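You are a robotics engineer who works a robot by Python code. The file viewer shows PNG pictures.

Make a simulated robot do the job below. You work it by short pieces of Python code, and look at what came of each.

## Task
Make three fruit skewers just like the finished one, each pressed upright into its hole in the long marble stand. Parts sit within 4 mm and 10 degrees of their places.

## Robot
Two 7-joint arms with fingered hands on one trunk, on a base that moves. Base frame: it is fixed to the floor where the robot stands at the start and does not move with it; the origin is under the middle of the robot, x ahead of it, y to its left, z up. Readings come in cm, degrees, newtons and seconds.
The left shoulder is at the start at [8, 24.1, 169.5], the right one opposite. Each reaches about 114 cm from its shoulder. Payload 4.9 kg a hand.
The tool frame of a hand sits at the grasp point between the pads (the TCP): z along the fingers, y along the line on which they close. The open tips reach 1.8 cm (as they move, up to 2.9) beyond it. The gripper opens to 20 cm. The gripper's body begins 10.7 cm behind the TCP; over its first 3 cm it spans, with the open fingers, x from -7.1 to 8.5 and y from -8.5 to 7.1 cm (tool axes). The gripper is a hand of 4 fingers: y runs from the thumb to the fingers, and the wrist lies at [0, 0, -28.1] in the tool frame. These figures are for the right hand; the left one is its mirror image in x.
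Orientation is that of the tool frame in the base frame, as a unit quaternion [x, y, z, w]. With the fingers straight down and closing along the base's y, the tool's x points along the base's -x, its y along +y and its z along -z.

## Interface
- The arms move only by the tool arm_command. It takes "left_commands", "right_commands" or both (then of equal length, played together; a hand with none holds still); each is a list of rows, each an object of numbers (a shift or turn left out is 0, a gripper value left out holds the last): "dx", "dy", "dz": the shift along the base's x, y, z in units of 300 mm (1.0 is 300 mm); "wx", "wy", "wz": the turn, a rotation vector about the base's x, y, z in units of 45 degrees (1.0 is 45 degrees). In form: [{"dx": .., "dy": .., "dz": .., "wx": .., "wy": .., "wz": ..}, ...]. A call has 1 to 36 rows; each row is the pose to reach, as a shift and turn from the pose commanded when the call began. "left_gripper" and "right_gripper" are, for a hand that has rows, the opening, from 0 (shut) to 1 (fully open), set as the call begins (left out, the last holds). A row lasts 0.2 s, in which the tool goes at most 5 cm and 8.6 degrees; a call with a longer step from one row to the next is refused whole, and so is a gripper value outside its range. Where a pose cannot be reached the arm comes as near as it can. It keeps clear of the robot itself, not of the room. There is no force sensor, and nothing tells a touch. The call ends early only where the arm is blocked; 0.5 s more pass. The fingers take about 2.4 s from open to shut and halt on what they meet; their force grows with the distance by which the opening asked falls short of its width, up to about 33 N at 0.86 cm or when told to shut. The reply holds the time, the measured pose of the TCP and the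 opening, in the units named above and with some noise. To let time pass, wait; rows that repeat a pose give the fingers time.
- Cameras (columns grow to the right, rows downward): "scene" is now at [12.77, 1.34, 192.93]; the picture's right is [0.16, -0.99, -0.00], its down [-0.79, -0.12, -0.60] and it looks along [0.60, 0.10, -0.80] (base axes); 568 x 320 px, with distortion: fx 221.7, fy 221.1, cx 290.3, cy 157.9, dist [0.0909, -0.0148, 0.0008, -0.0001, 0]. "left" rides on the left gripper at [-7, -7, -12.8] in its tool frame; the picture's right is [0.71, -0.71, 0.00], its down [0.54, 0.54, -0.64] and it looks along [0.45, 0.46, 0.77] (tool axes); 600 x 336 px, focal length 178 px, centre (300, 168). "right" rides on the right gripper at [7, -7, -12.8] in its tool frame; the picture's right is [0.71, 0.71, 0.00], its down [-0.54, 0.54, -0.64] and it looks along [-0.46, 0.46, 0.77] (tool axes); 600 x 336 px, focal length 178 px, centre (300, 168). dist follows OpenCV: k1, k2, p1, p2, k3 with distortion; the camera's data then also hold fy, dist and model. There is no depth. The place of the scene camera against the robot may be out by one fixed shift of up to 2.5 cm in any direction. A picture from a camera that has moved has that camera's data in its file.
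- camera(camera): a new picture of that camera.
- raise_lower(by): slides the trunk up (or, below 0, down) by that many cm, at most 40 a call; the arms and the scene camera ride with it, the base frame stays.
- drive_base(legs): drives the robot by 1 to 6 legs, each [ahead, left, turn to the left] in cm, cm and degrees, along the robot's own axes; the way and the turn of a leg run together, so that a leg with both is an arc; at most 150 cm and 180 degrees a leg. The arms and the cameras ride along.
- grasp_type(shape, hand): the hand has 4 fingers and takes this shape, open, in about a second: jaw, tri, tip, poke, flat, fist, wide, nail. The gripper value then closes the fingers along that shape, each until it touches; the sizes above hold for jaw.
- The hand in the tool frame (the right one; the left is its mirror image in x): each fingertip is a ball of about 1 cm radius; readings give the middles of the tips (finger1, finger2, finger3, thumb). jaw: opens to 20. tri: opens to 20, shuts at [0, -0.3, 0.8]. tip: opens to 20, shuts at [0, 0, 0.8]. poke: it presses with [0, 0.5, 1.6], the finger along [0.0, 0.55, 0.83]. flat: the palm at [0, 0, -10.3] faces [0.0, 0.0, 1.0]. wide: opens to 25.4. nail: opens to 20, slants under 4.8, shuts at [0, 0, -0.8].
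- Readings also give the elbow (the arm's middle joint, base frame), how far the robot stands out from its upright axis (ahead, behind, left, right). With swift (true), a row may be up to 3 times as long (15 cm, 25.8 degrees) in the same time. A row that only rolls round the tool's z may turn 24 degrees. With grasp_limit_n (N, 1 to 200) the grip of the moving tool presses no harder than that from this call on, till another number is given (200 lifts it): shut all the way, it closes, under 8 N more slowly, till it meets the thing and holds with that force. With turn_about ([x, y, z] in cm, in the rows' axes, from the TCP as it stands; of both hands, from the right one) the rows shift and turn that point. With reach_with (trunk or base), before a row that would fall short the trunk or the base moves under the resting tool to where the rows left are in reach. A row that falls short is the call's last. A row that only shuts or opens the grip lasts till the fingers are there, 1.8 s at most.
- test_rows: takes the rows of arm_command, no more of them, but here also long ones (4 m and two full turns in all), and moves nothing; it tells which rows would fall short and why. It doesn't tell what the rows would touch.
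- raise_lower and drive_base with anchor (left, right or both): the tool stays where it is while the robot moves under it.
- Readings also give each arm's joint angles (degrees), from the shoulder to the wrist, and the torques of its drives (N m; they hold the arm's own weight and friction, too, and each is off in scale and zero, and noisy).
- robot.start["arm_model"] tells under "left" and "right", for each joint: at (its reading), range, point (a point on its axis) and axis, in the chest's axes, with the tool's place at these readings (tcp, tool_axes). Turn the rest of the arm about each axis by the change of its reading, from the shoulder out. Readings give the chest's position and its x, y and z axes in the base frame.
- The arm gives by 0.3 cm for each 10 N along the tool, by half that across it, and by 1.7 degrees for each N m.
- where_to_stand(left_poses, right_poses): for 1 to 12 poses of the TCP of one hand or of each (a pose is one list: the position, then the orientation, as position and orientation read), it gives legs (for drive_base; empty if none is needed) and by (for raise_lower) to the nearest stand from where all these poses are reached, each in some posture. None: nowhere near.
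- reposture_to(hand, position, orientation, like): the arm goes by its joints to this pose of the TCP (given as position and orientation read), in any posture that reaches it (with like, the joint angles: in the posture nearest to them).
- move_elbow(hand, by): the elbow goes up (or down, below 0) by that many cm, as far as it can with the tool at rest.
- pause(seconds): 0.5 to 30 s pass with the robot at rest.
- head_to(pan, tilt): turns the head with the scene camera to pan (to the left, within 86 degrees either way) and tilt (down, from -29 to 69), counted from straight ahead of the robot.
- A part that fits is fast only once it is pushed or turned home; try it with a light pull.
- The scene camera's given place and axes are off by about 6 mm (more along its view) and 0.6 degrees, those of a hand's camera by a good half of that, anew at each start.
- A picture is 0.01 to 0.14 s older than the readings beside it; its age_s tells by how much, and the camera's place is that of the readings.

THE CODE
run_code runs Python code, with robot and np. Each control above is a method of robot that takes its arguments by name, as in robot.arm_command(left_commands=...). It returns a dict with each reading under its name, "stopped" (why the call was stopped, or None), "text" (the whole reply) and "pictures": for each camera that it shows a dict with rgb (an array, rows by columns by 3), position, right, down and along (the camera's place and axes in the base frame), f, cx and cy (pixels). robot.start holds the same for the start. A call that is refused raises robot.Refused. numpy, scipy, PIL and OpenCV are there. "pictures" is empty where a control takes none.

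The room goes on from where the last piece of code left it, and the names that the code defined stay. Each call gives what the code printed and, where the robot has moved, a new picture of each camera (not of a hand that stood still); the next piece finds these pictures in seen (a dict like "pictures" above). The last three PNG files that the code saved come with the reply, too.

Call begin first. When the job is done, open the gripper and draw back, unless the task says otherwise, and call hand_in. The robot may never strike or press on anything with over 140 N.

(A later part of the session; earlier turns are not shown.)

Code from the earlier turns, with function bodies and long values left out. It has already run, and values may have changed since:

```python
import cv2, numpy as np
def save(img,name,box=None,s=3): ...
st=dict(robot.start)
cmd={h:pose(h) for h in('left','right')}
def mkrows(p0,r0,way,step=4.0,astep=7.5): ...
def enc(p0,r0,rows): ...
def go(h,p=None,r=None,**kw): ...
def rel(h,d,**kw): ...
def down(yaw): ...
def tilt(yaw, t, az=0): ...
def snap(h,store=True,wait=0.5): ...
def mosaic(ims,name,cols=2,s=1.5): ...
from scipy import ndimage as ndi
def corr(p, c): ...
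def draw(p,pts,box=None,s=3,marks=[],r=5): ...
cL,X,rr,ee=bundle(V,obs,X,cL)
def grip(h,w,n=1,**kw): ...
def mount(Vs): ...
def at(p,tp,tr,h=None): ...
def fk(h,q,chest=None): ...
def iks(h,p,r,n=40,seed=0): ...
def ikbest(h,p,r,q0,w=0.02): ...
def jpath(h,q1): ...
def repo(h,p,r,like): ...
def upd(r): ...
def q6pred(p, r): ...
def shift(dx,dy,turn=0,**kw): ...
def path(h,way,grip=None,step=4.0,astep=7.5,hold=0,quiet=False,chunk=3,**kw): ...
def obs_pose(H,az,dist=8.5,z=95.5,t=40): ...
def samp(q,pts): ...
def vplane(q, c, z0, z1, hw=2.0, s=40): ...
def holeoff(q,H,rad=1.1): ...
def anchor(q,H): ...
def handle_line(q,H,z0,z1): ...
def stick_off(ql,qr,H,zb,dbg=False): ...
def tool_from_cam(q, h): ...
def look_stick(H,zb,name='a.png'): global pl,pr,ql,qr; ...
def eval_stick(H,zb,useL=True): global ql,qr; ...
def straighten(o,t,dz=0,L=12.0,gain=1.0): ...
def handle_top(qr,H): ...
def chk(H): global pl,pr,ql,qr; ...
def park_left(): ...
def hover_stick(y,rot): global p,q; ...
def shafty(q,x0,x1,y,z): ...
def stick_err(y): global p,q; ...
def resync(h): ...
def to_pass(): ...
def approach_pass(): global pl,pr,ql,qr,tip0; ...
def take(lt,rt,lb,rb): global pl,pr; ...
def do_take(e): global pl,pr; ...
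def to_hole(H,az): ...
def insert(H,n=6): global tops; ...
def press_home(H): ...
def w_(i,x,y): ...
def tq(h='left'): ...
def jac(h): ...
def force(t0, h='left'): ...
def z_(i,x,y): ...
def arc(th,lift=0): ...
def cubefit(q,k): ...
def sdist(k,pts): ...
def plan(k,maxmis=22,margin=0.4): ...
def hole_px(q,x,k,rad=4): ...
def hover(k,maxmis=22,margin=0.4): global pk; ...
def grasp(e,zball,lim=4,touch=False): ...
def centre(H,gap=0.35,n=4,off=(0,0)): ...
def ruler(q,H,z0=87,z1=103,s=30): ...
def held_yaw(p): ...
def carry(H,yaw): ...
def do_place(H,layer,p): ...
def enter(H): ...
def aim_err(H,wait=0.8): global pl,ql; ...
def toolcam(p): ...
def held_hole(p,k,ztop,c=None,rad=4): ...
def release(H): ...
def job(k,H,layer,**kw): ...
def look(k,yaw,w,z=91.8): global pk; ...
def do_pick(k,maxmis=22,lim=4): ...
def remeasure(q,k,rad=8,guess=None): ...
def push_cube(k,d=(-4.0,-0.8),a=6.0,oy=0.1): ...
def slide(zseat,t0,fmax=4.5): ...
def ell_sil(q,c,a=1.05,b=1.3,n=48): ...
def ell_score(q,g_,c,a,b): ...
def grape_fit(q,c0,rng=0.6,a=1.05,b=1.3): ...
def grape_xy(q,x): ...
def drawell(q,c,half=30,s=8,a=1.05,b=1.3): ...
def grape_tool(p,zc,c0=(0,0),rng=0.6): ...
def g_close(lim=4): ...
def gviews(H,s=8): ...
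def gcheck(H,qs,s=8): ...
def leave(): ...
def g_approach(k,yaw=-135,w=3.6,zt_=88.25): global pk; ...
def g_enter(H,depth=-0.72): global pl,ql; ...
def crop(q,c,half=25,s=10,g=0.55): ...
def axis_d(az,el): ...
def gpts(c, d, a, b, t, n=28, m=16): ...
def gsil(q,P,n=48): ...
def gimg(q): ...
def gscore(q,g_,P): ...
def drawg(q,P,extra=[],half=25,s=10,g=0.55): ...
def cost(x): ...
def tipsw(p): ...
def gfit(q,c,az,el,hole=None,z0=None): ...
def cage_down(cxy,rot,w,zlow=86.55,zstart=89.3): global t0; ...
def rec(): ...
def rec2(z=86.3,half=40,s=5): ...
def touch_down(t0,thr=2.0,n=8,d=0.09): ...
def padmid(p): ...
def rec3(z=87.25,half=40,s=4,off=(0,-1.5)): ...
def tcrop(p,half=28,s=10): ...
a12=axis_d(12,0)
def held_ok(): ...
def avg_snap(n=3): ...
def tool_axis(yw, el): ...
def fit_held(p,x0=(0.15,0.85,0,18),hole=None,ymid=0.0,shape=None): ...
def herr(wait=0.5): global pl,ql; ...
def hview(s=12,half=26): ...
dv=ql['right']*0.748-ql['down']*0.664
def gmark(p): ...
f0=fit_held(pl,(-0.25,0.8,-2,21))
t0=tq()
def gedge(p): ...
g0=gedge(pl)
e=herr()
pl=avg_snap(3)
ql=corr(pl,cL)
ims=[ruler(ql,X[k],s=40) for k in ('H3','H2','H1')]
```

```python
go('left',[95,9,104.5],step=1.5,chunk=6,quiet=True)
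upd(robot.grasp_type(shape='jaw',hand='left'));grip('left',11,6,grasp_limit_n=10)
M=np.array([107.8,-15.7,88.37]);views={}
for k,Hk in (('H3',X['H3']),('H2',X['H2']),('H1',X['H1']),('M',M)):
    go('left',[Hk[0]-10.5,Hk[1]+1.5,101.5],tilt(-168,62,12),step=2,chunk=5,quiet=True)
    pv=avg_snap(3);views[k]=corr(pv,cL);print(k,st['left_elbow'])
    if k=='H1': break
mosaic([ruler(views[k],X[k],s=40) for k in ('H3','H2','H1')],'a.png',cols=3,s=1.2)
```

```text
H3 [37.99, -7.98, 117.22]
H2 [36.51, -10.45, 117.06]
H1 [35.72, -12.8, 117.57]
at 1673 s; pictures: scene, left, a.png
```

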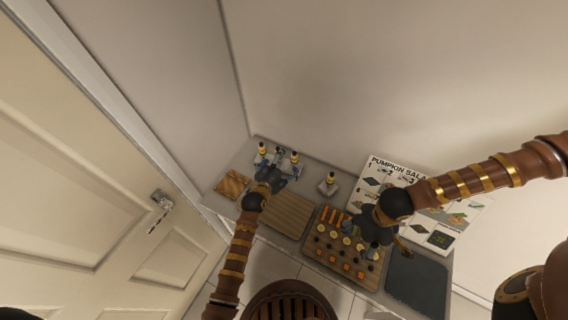

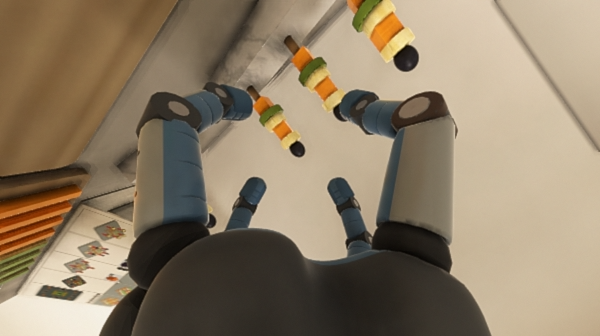

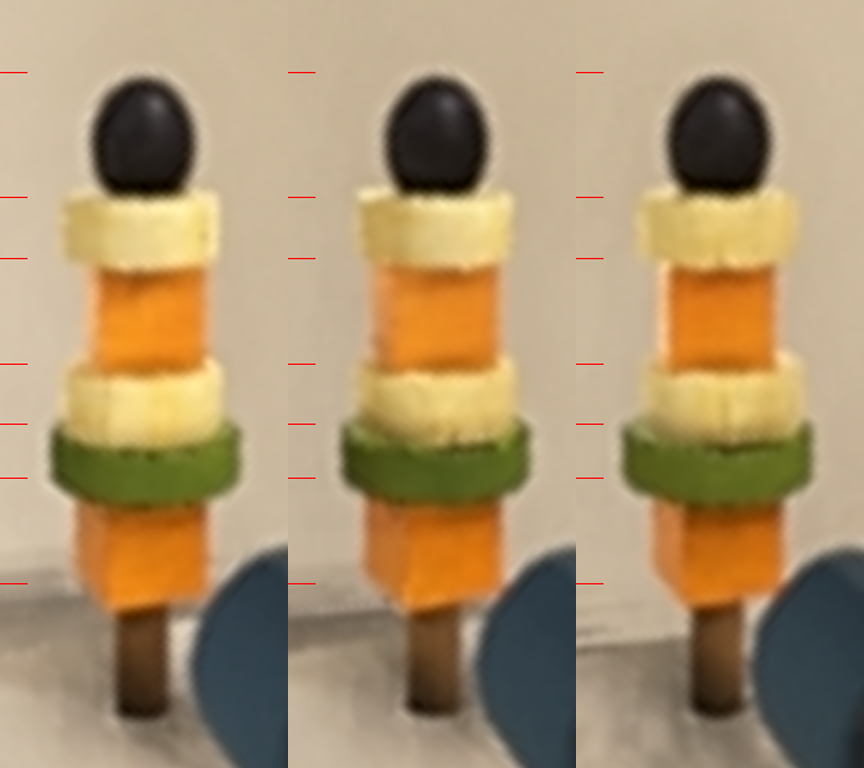

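```python
resync('right');print(cmd['right'][0],st['right_elbow'],st['right_joint angles'])
for tg in ([88,-46,108],[84,-50,110],[80,-52,112],[88,-50,112],[75,-55,110]):
    rows=mkrows(*cmd['right'],[(np.array(tg,float),cmd['right'][1])],3,6);r=robot.test_rows(right_commands=enc(*cmd['right'],rows));print(tg,r['text'][:230].split('\n')[0])
print([j['range'] for j in robot.start['arm_model']['right']['joints']] if 'joints' in robot.start['arm_model']['right'] else robot.start['arm_model']['right'].keys())
```

```text
[ 88.46 -36.17 104.77] [106.72, -63.66, 158.3] [59.4, 89.6, -146.9, 138.6, 40.5, -56.4, 20.1]
[88, -46, 108] every row is in reach
[84, -50, 110] right hand would fall short: row 5, 6 (row 5: joint 3, 4 at its end (1 is at the shoulder); short by 2.5 cm and 0.0 degrees; the last pose is in reach with the trunk moved by 5.0 cm; with reach_with the robot looks for a place fro
[80, -52, 112] right hand would fall short: row 4, 5, 6, 7 (row 4: joint 3, 4 at its end (1 is at the shoulder); short by 2.7 cm and 0.0 degrees; the last pose is in reach with the trunk moved by 10.0 cm; with reach_with the robot looks for a pl
[88, -50, 112] right hand would fall short: row 6 (row 6: joint 3, 4 at its end (1 is at the shoulder); short by 2.5 cm and 0.0 degrees; the last pose is in reach with the trunk moved by 5.0 cm; with reach_with the robot looks for a place from w
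[75, -55, 110] right hand would fall short: row 4, 5, 6, 7, 8 (row 4: joint 3, 4 at its end (1 is at the shoulder); short by 2.8 cm and 0.0 degrees; the last pose is in reach with the trunk moved by 10.0 cm; with reach_with the robot looks for a
dict_keys(['at', 'range', 'point', 'axis', 'slides', 'tcp', 'tool_axes'])
at 1674 s; pictures: scene
```

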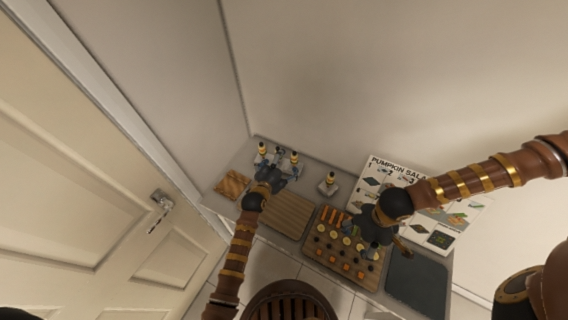

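```python
go('right',[88.5,-44,106.5],step=2,chunk=6,quiet=True);print(st['right_elbow'],st['right_joint angles'])
go('left',[96,-4,102],step=2,chunk=5,quiet=True)
go('left',[M[0]-10.5,M[1]+1.5,101.5],tilt(-168,62,12),step=2,chunk=5,quiet=True)
pv=avg_snap(3);views['M']=corr(pv,cL);print(st['left_elbow'])
HH={'M':M,'H3':X['H3'],'H2':X['H2'],'H1':X['H1']}
mosaic([ruler(views[k],HH[k],s=40) for k in ('M','H3','H2','H1')],'a.png',cols=4,s=1.3)
```

```text
[98.68, -76.26, 157.96] [79.1, 89.3, -146.8, 142.0, 39.2, -59.2, 2.8]
[31.38, -16.15, 118.73]
at 1680 s; pictures: scene, right, left, a.png
```

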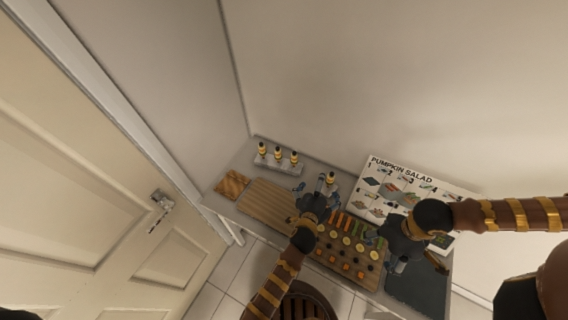

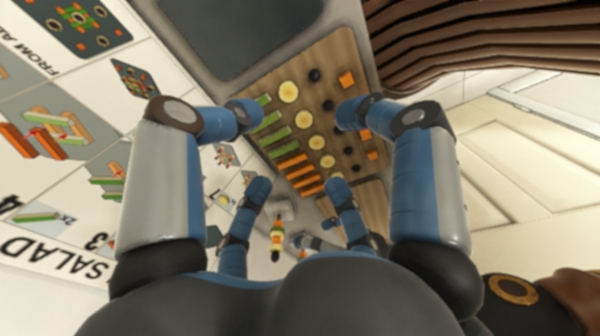

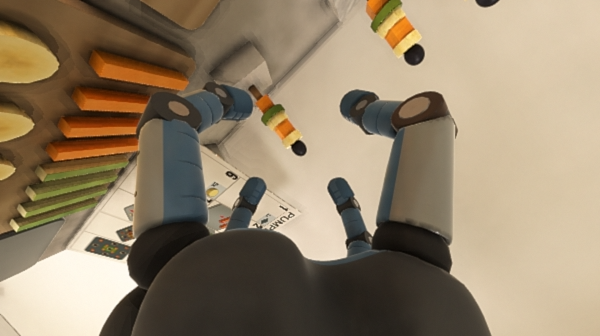

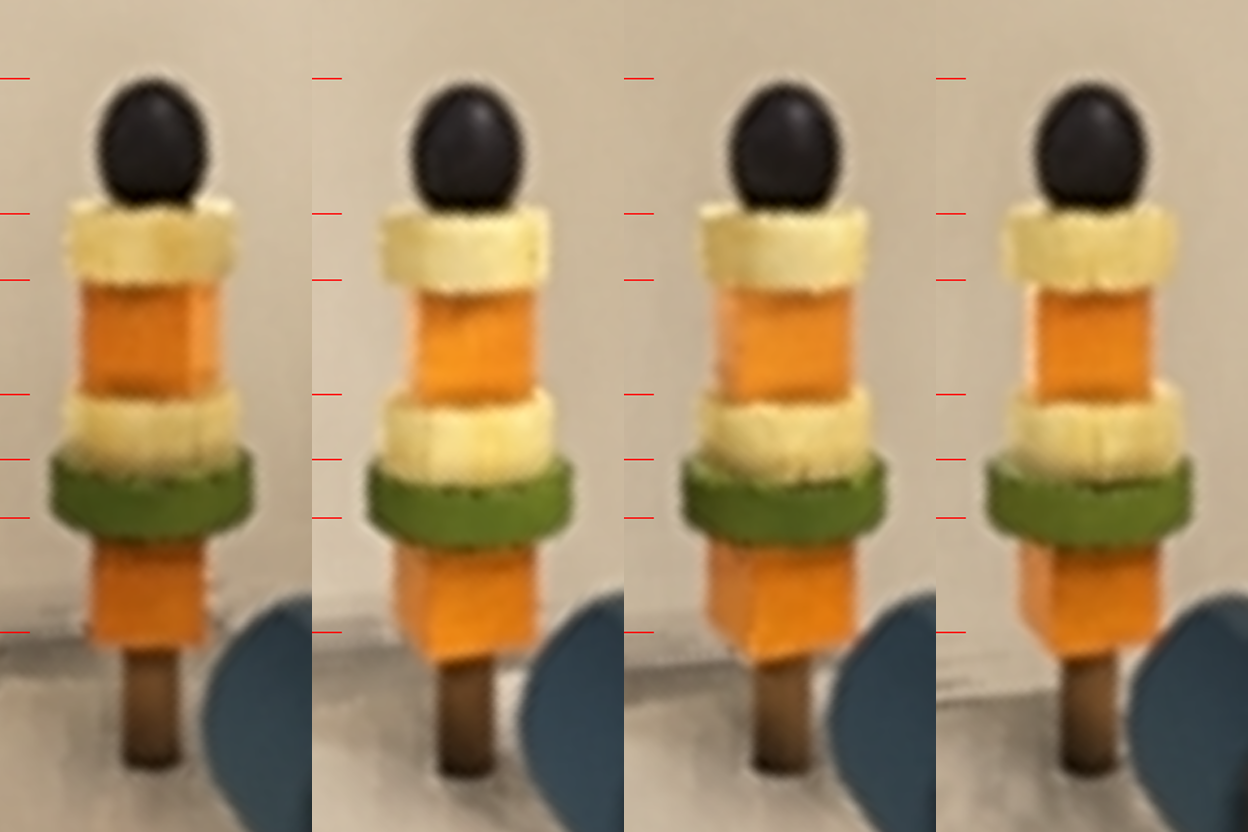

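```python
go('left',[96,2,102],step=2.5,chunk=5,quiet=True)
go('left',[96,8,100],tilt(-150,30,12),step=2,astep=5,chunk=4,quiet=True,grip=2/20)
go('left',[97,11,100],down(-130),step=2,astep=5,chunk=4,quiet=True)
grip('left',0.1,5,grasp_limit_n=4);print(st['left_elbow'],st['left_joint angles'],st['left_fingertips'])
def press(Hk,fmax=9):
    p=cmd['left'][0]
    if p[0]<101: path('left',[([100.5,Hk[1],103],down(-130)),([Hk[0]-4,Hk[1],104.4],down(-130))],step=2,chunk=5,quiet=True)
    go('left',[Hk[0],Hk[1],104.4],down(-130),step=1.5,chunk=6,quiet=True)
    for i in range(4):
        p=snap('left',store=False,wait=0.5);m=0.6*tipsw(p).mean(0)+0.4*(p['tp']+p['tr'].apply(p['tips'].mean(0)));e=m-[Hk[0],Hk[1],102.8]
        if np.abs(e[:2]).max()<0.08 and abs(e[2])<0.15: break
        rel('left',-e*0.75,step=0.4,quiet=True)
    t0=tq();F=np.zeros(3);L=[]
    for i in range(14):
        lat=np.clip(F[:2]*0.03*(np.abs(F[:2])>0.8),-0.06,0.06)
        rel('left',np.r_[lat,-0.15 if F[2]<2 else -0.1],step=0.08,quiet=True);F=force(t0);L.append(np.r_[st['left_position'][2],F])
        if F[2]>fmax or np.abs(F[:2]).max()>3.5 or st['left_position'][2]<102.3: break
    print(np.round(L,1).tolist(),st['left_fingertips'])
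    p=snap('left',store=False,wait=0.5)
    rel('left',[0,0,0.6],step=0.15,quiet=True);go('left',[cmd['left'][0][0],cmd['left'][0][1],104.5],step=0.5,quiet=True);return p
p=press(X['H2'])
mosaic([draw(p,[],(246,95,346,185),7)],'a.png',cols=1,s=1)
```

```text
[56.9, 1.51, 121.92] [-7.6, 21.6, -13.5, 83.3, 5.0, -104.2, -52.8] [[-1.17, 0.1, 1.01], [-0.01, 1.13, 0.93], [1.13, 0.05, 0.96], [0.0, -0.97, 0.96]]
[[103.6, -0.5, 0.1, 0.5], [103.4, -0.6, -0.2, 0.5], [103.4, -0.4, 0.3, -0.3], [103.2, -0.2, 0.1, -0.2], [103.1, -0.1, -0.2, 0.7], [103.0, 0.1, 0.1, 2.2], [102.7, 0.4, -0.3, 7.9], [102.7, 0.2, -0.5, 9.0]] [[-0.98, 0.09, 0.93], [0.01, 0.93, 0.88], [0.94, 0.02, 0.9], [0.11, -0.75, 0.97]]
at 1703 s; pictures: scene, left, a.png
```

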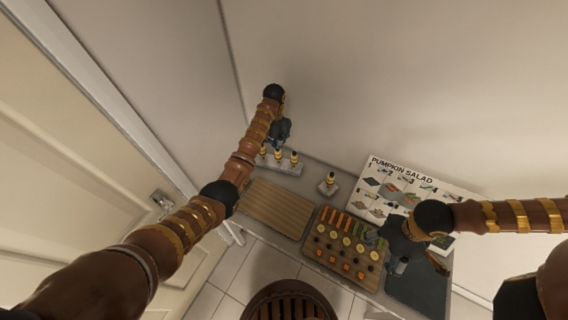

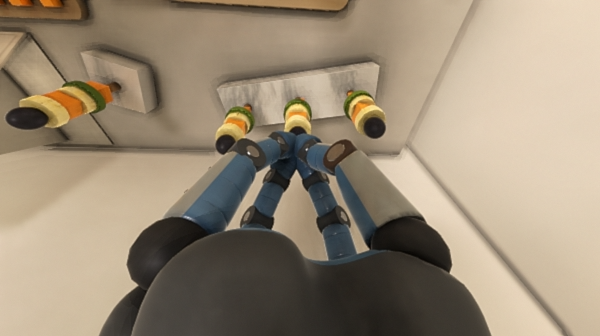

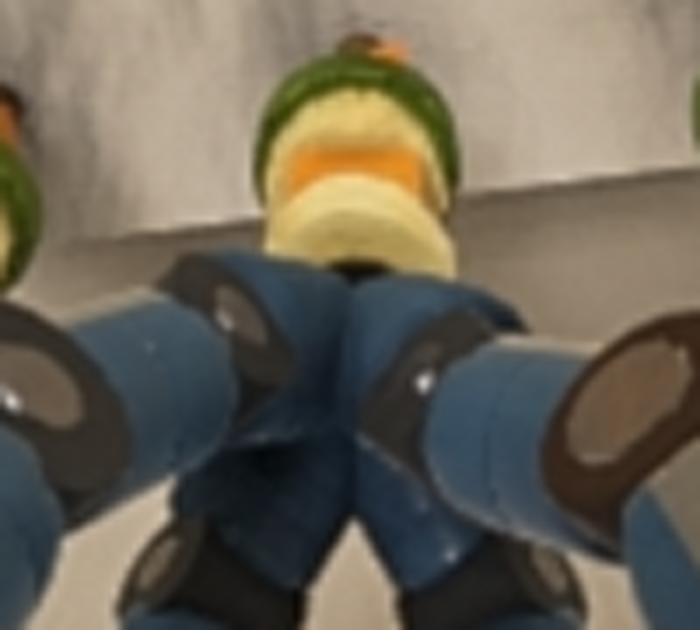

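```python
p=press(X['H1'],8.5)
go('left',[X['H2'][0],X['H2'][1],104.6],step=2,chunk=6,quiet=True)
p=press(X['H3'],8.5);print(st['left_elbow'])
```

```text
[[103.5, -0.3, 0.0, 0.7], [103.4, -0.4, 0.1, 0.3], [103.4, 0.1, -0.1, 0.2], [103.3, 0.1, 0.2, 0.6], [103.3, 0.1, 0.2, 1.1], [103.0, 1.1, -0.1, 2.4], [103.0, -0.5, 0.1, 7.5], [103.0, 1.0, 0.5, 6.1], [102.9, -0.0, 0.3, 7.2], [103.0, 0.6, -1.0, 10.3]] [[-1.01, 0.14, 0.98], [0.01, 0.93, 0.88], [1.04, 0.1, 1.06], [0.02, -0.67, 0.9]]
[[103.8, 0.0, -0.4, 0.4], [103.7, -0.3, 0.2, -1.0], [103.6, -0.1, 0.2, -1.0], [103.3, 0.2, -0.1, -0.1], [103.3, 0.1, -0.1, -0.4], [103.2, -0.3, 0.1, 0.2], [103.0, -0.1, 0.0, 3.3], [102.8, 0.5, -0.7, 4.0], [102.8, -0.9, -0.5, 6.0], [102.8, -0.4, -0.1, 8.8]] [[-1.02, 0.05, 1.02], [-0.02, 0.89, 0.91], [0.97, 0.02, 0.98], [0.02, -0.67, 0.9]]
[66.22, 7.87, 130.29]
at 1733 s; pictures: scene, left
```

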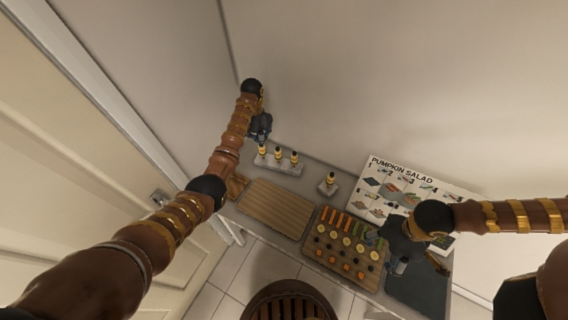

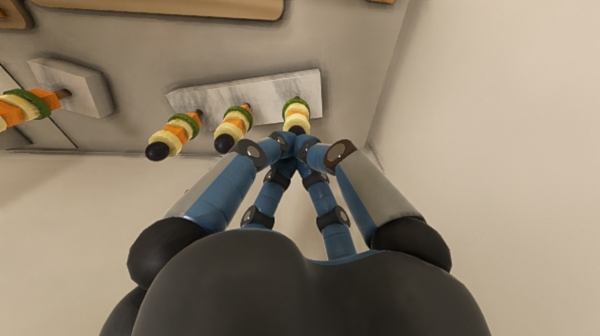

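```python
leave()
go('left',[94,14,100],tilt(-150,30,12),step=2,astep=5,chunk=4,quiet=True,grip=11/20)
for k in ('H3','H2','H1'):
    Hk=X[k];go('left',[Hk[0]-11,Hk[1]+1.5,101.5],tilt(-168,62,12),step=2,astep=5,chunk=5,quiet=True)
    pv=avg_snap(3);views[k]=corr(pv,cL)
mosaic([ruler(views[k],HH[k],s=40) for k in ('M','H3','H2','H1')],'a.png',cols=4,s=1.3)
go('left',[92,8,102],tilt(-135,40,12),step=2,astep=5,chunk=5,quiet=True);print(st['left_elbow'])
```

```text
[36.55, -11.96, 117.71]
at 1749 s; pictures: scene, left, a.png
```

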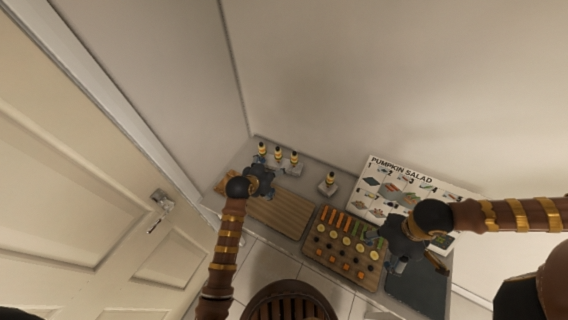

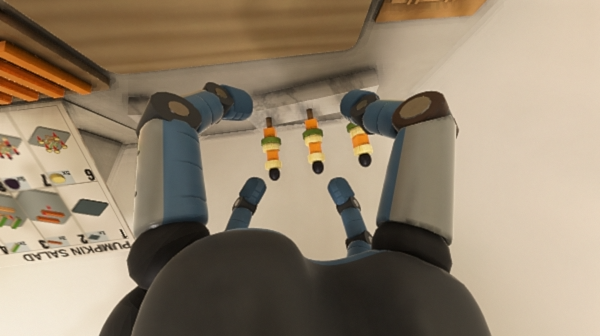

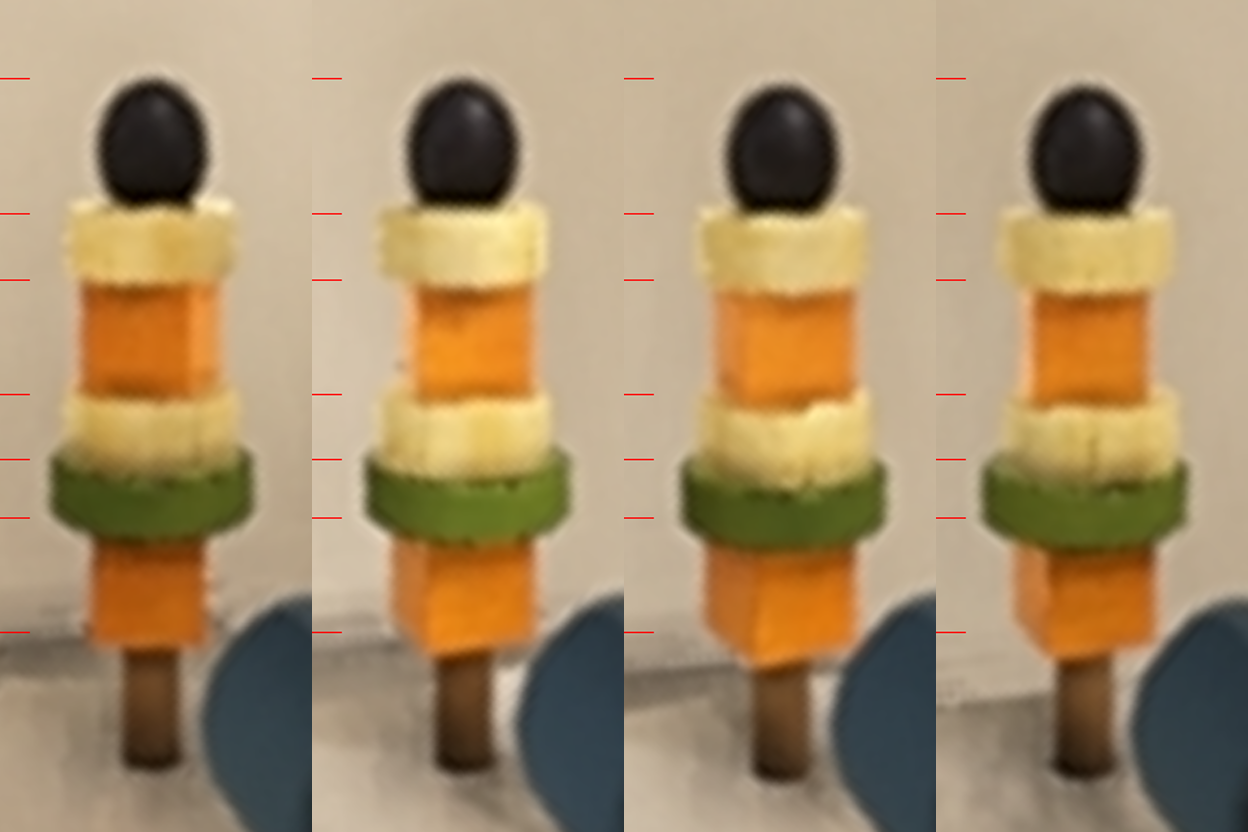

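```python
go('left',[88,6,102],step=2,chunk=5,quiet=True)
r=upd(robot.raise_lower(by=12));print(r.get('stopped'))
resync('left');resync('right')
grip('left',16,5);grip('right',16,5)
upd(robot.pause(seconds=3))
print(st['left_position'],st['right_position'],st['left_elbow'],st['right_elbow'])
ps=robot.camera(camera='scene')['pictures']['scene'];save(ps['rgb'],'a.png',(200,120,470,320),4)
```

```text
None
[88.1, 6.04, 113.76] [88.51, -43.72, 118.35] [32.93, -15.65, 130.52] [99.03, -76.53, 169.92]
at 1765 s; pictures: scene, right, left, a.png
```

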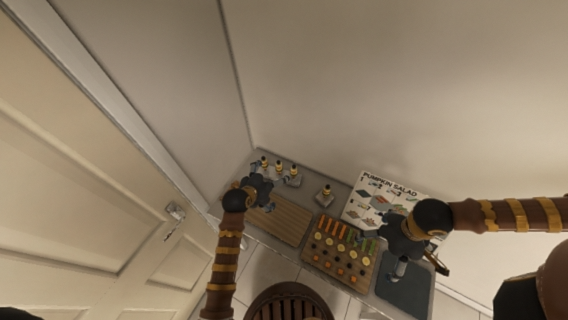

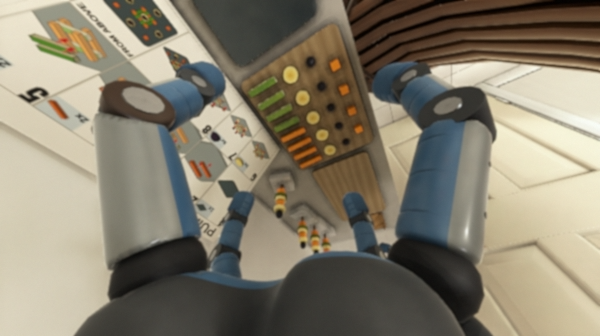

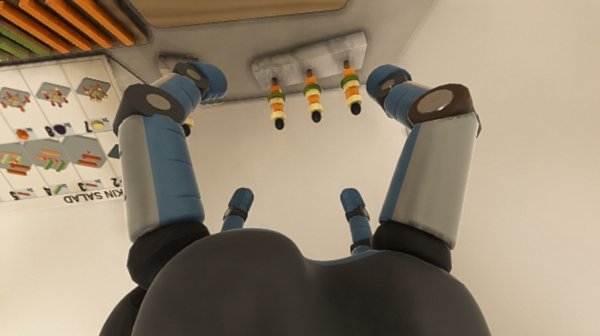

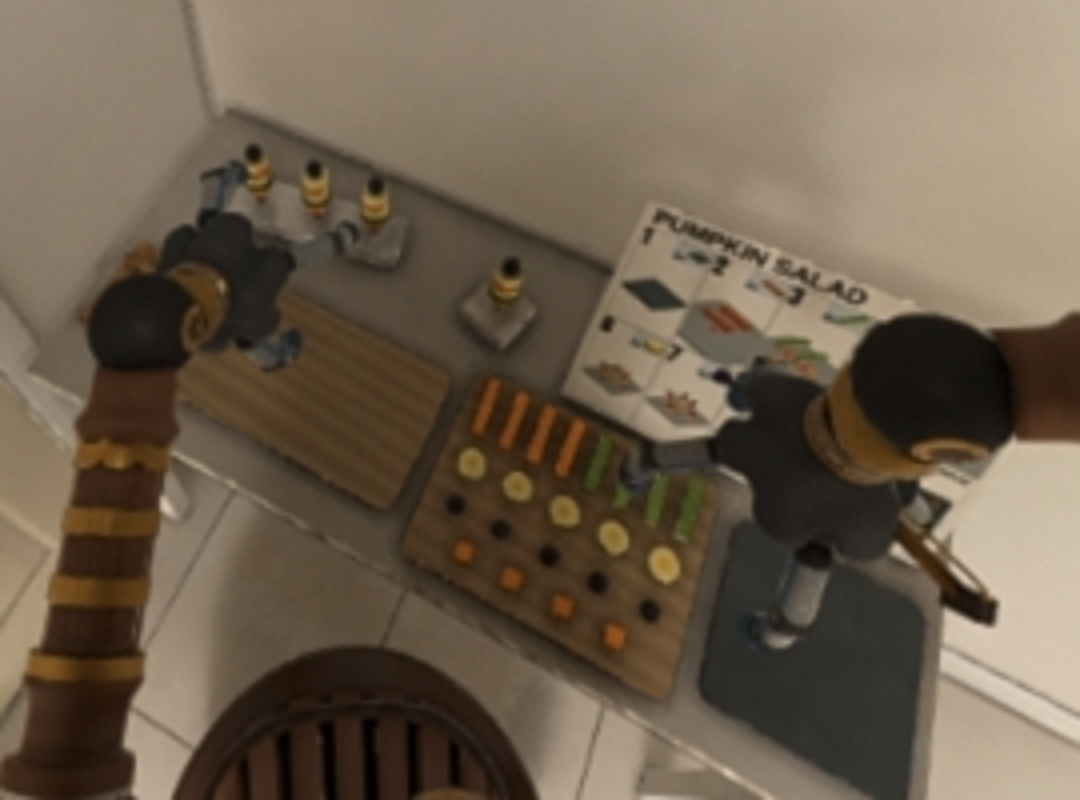

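Request:
hand_in()

```text
Handed in.
```

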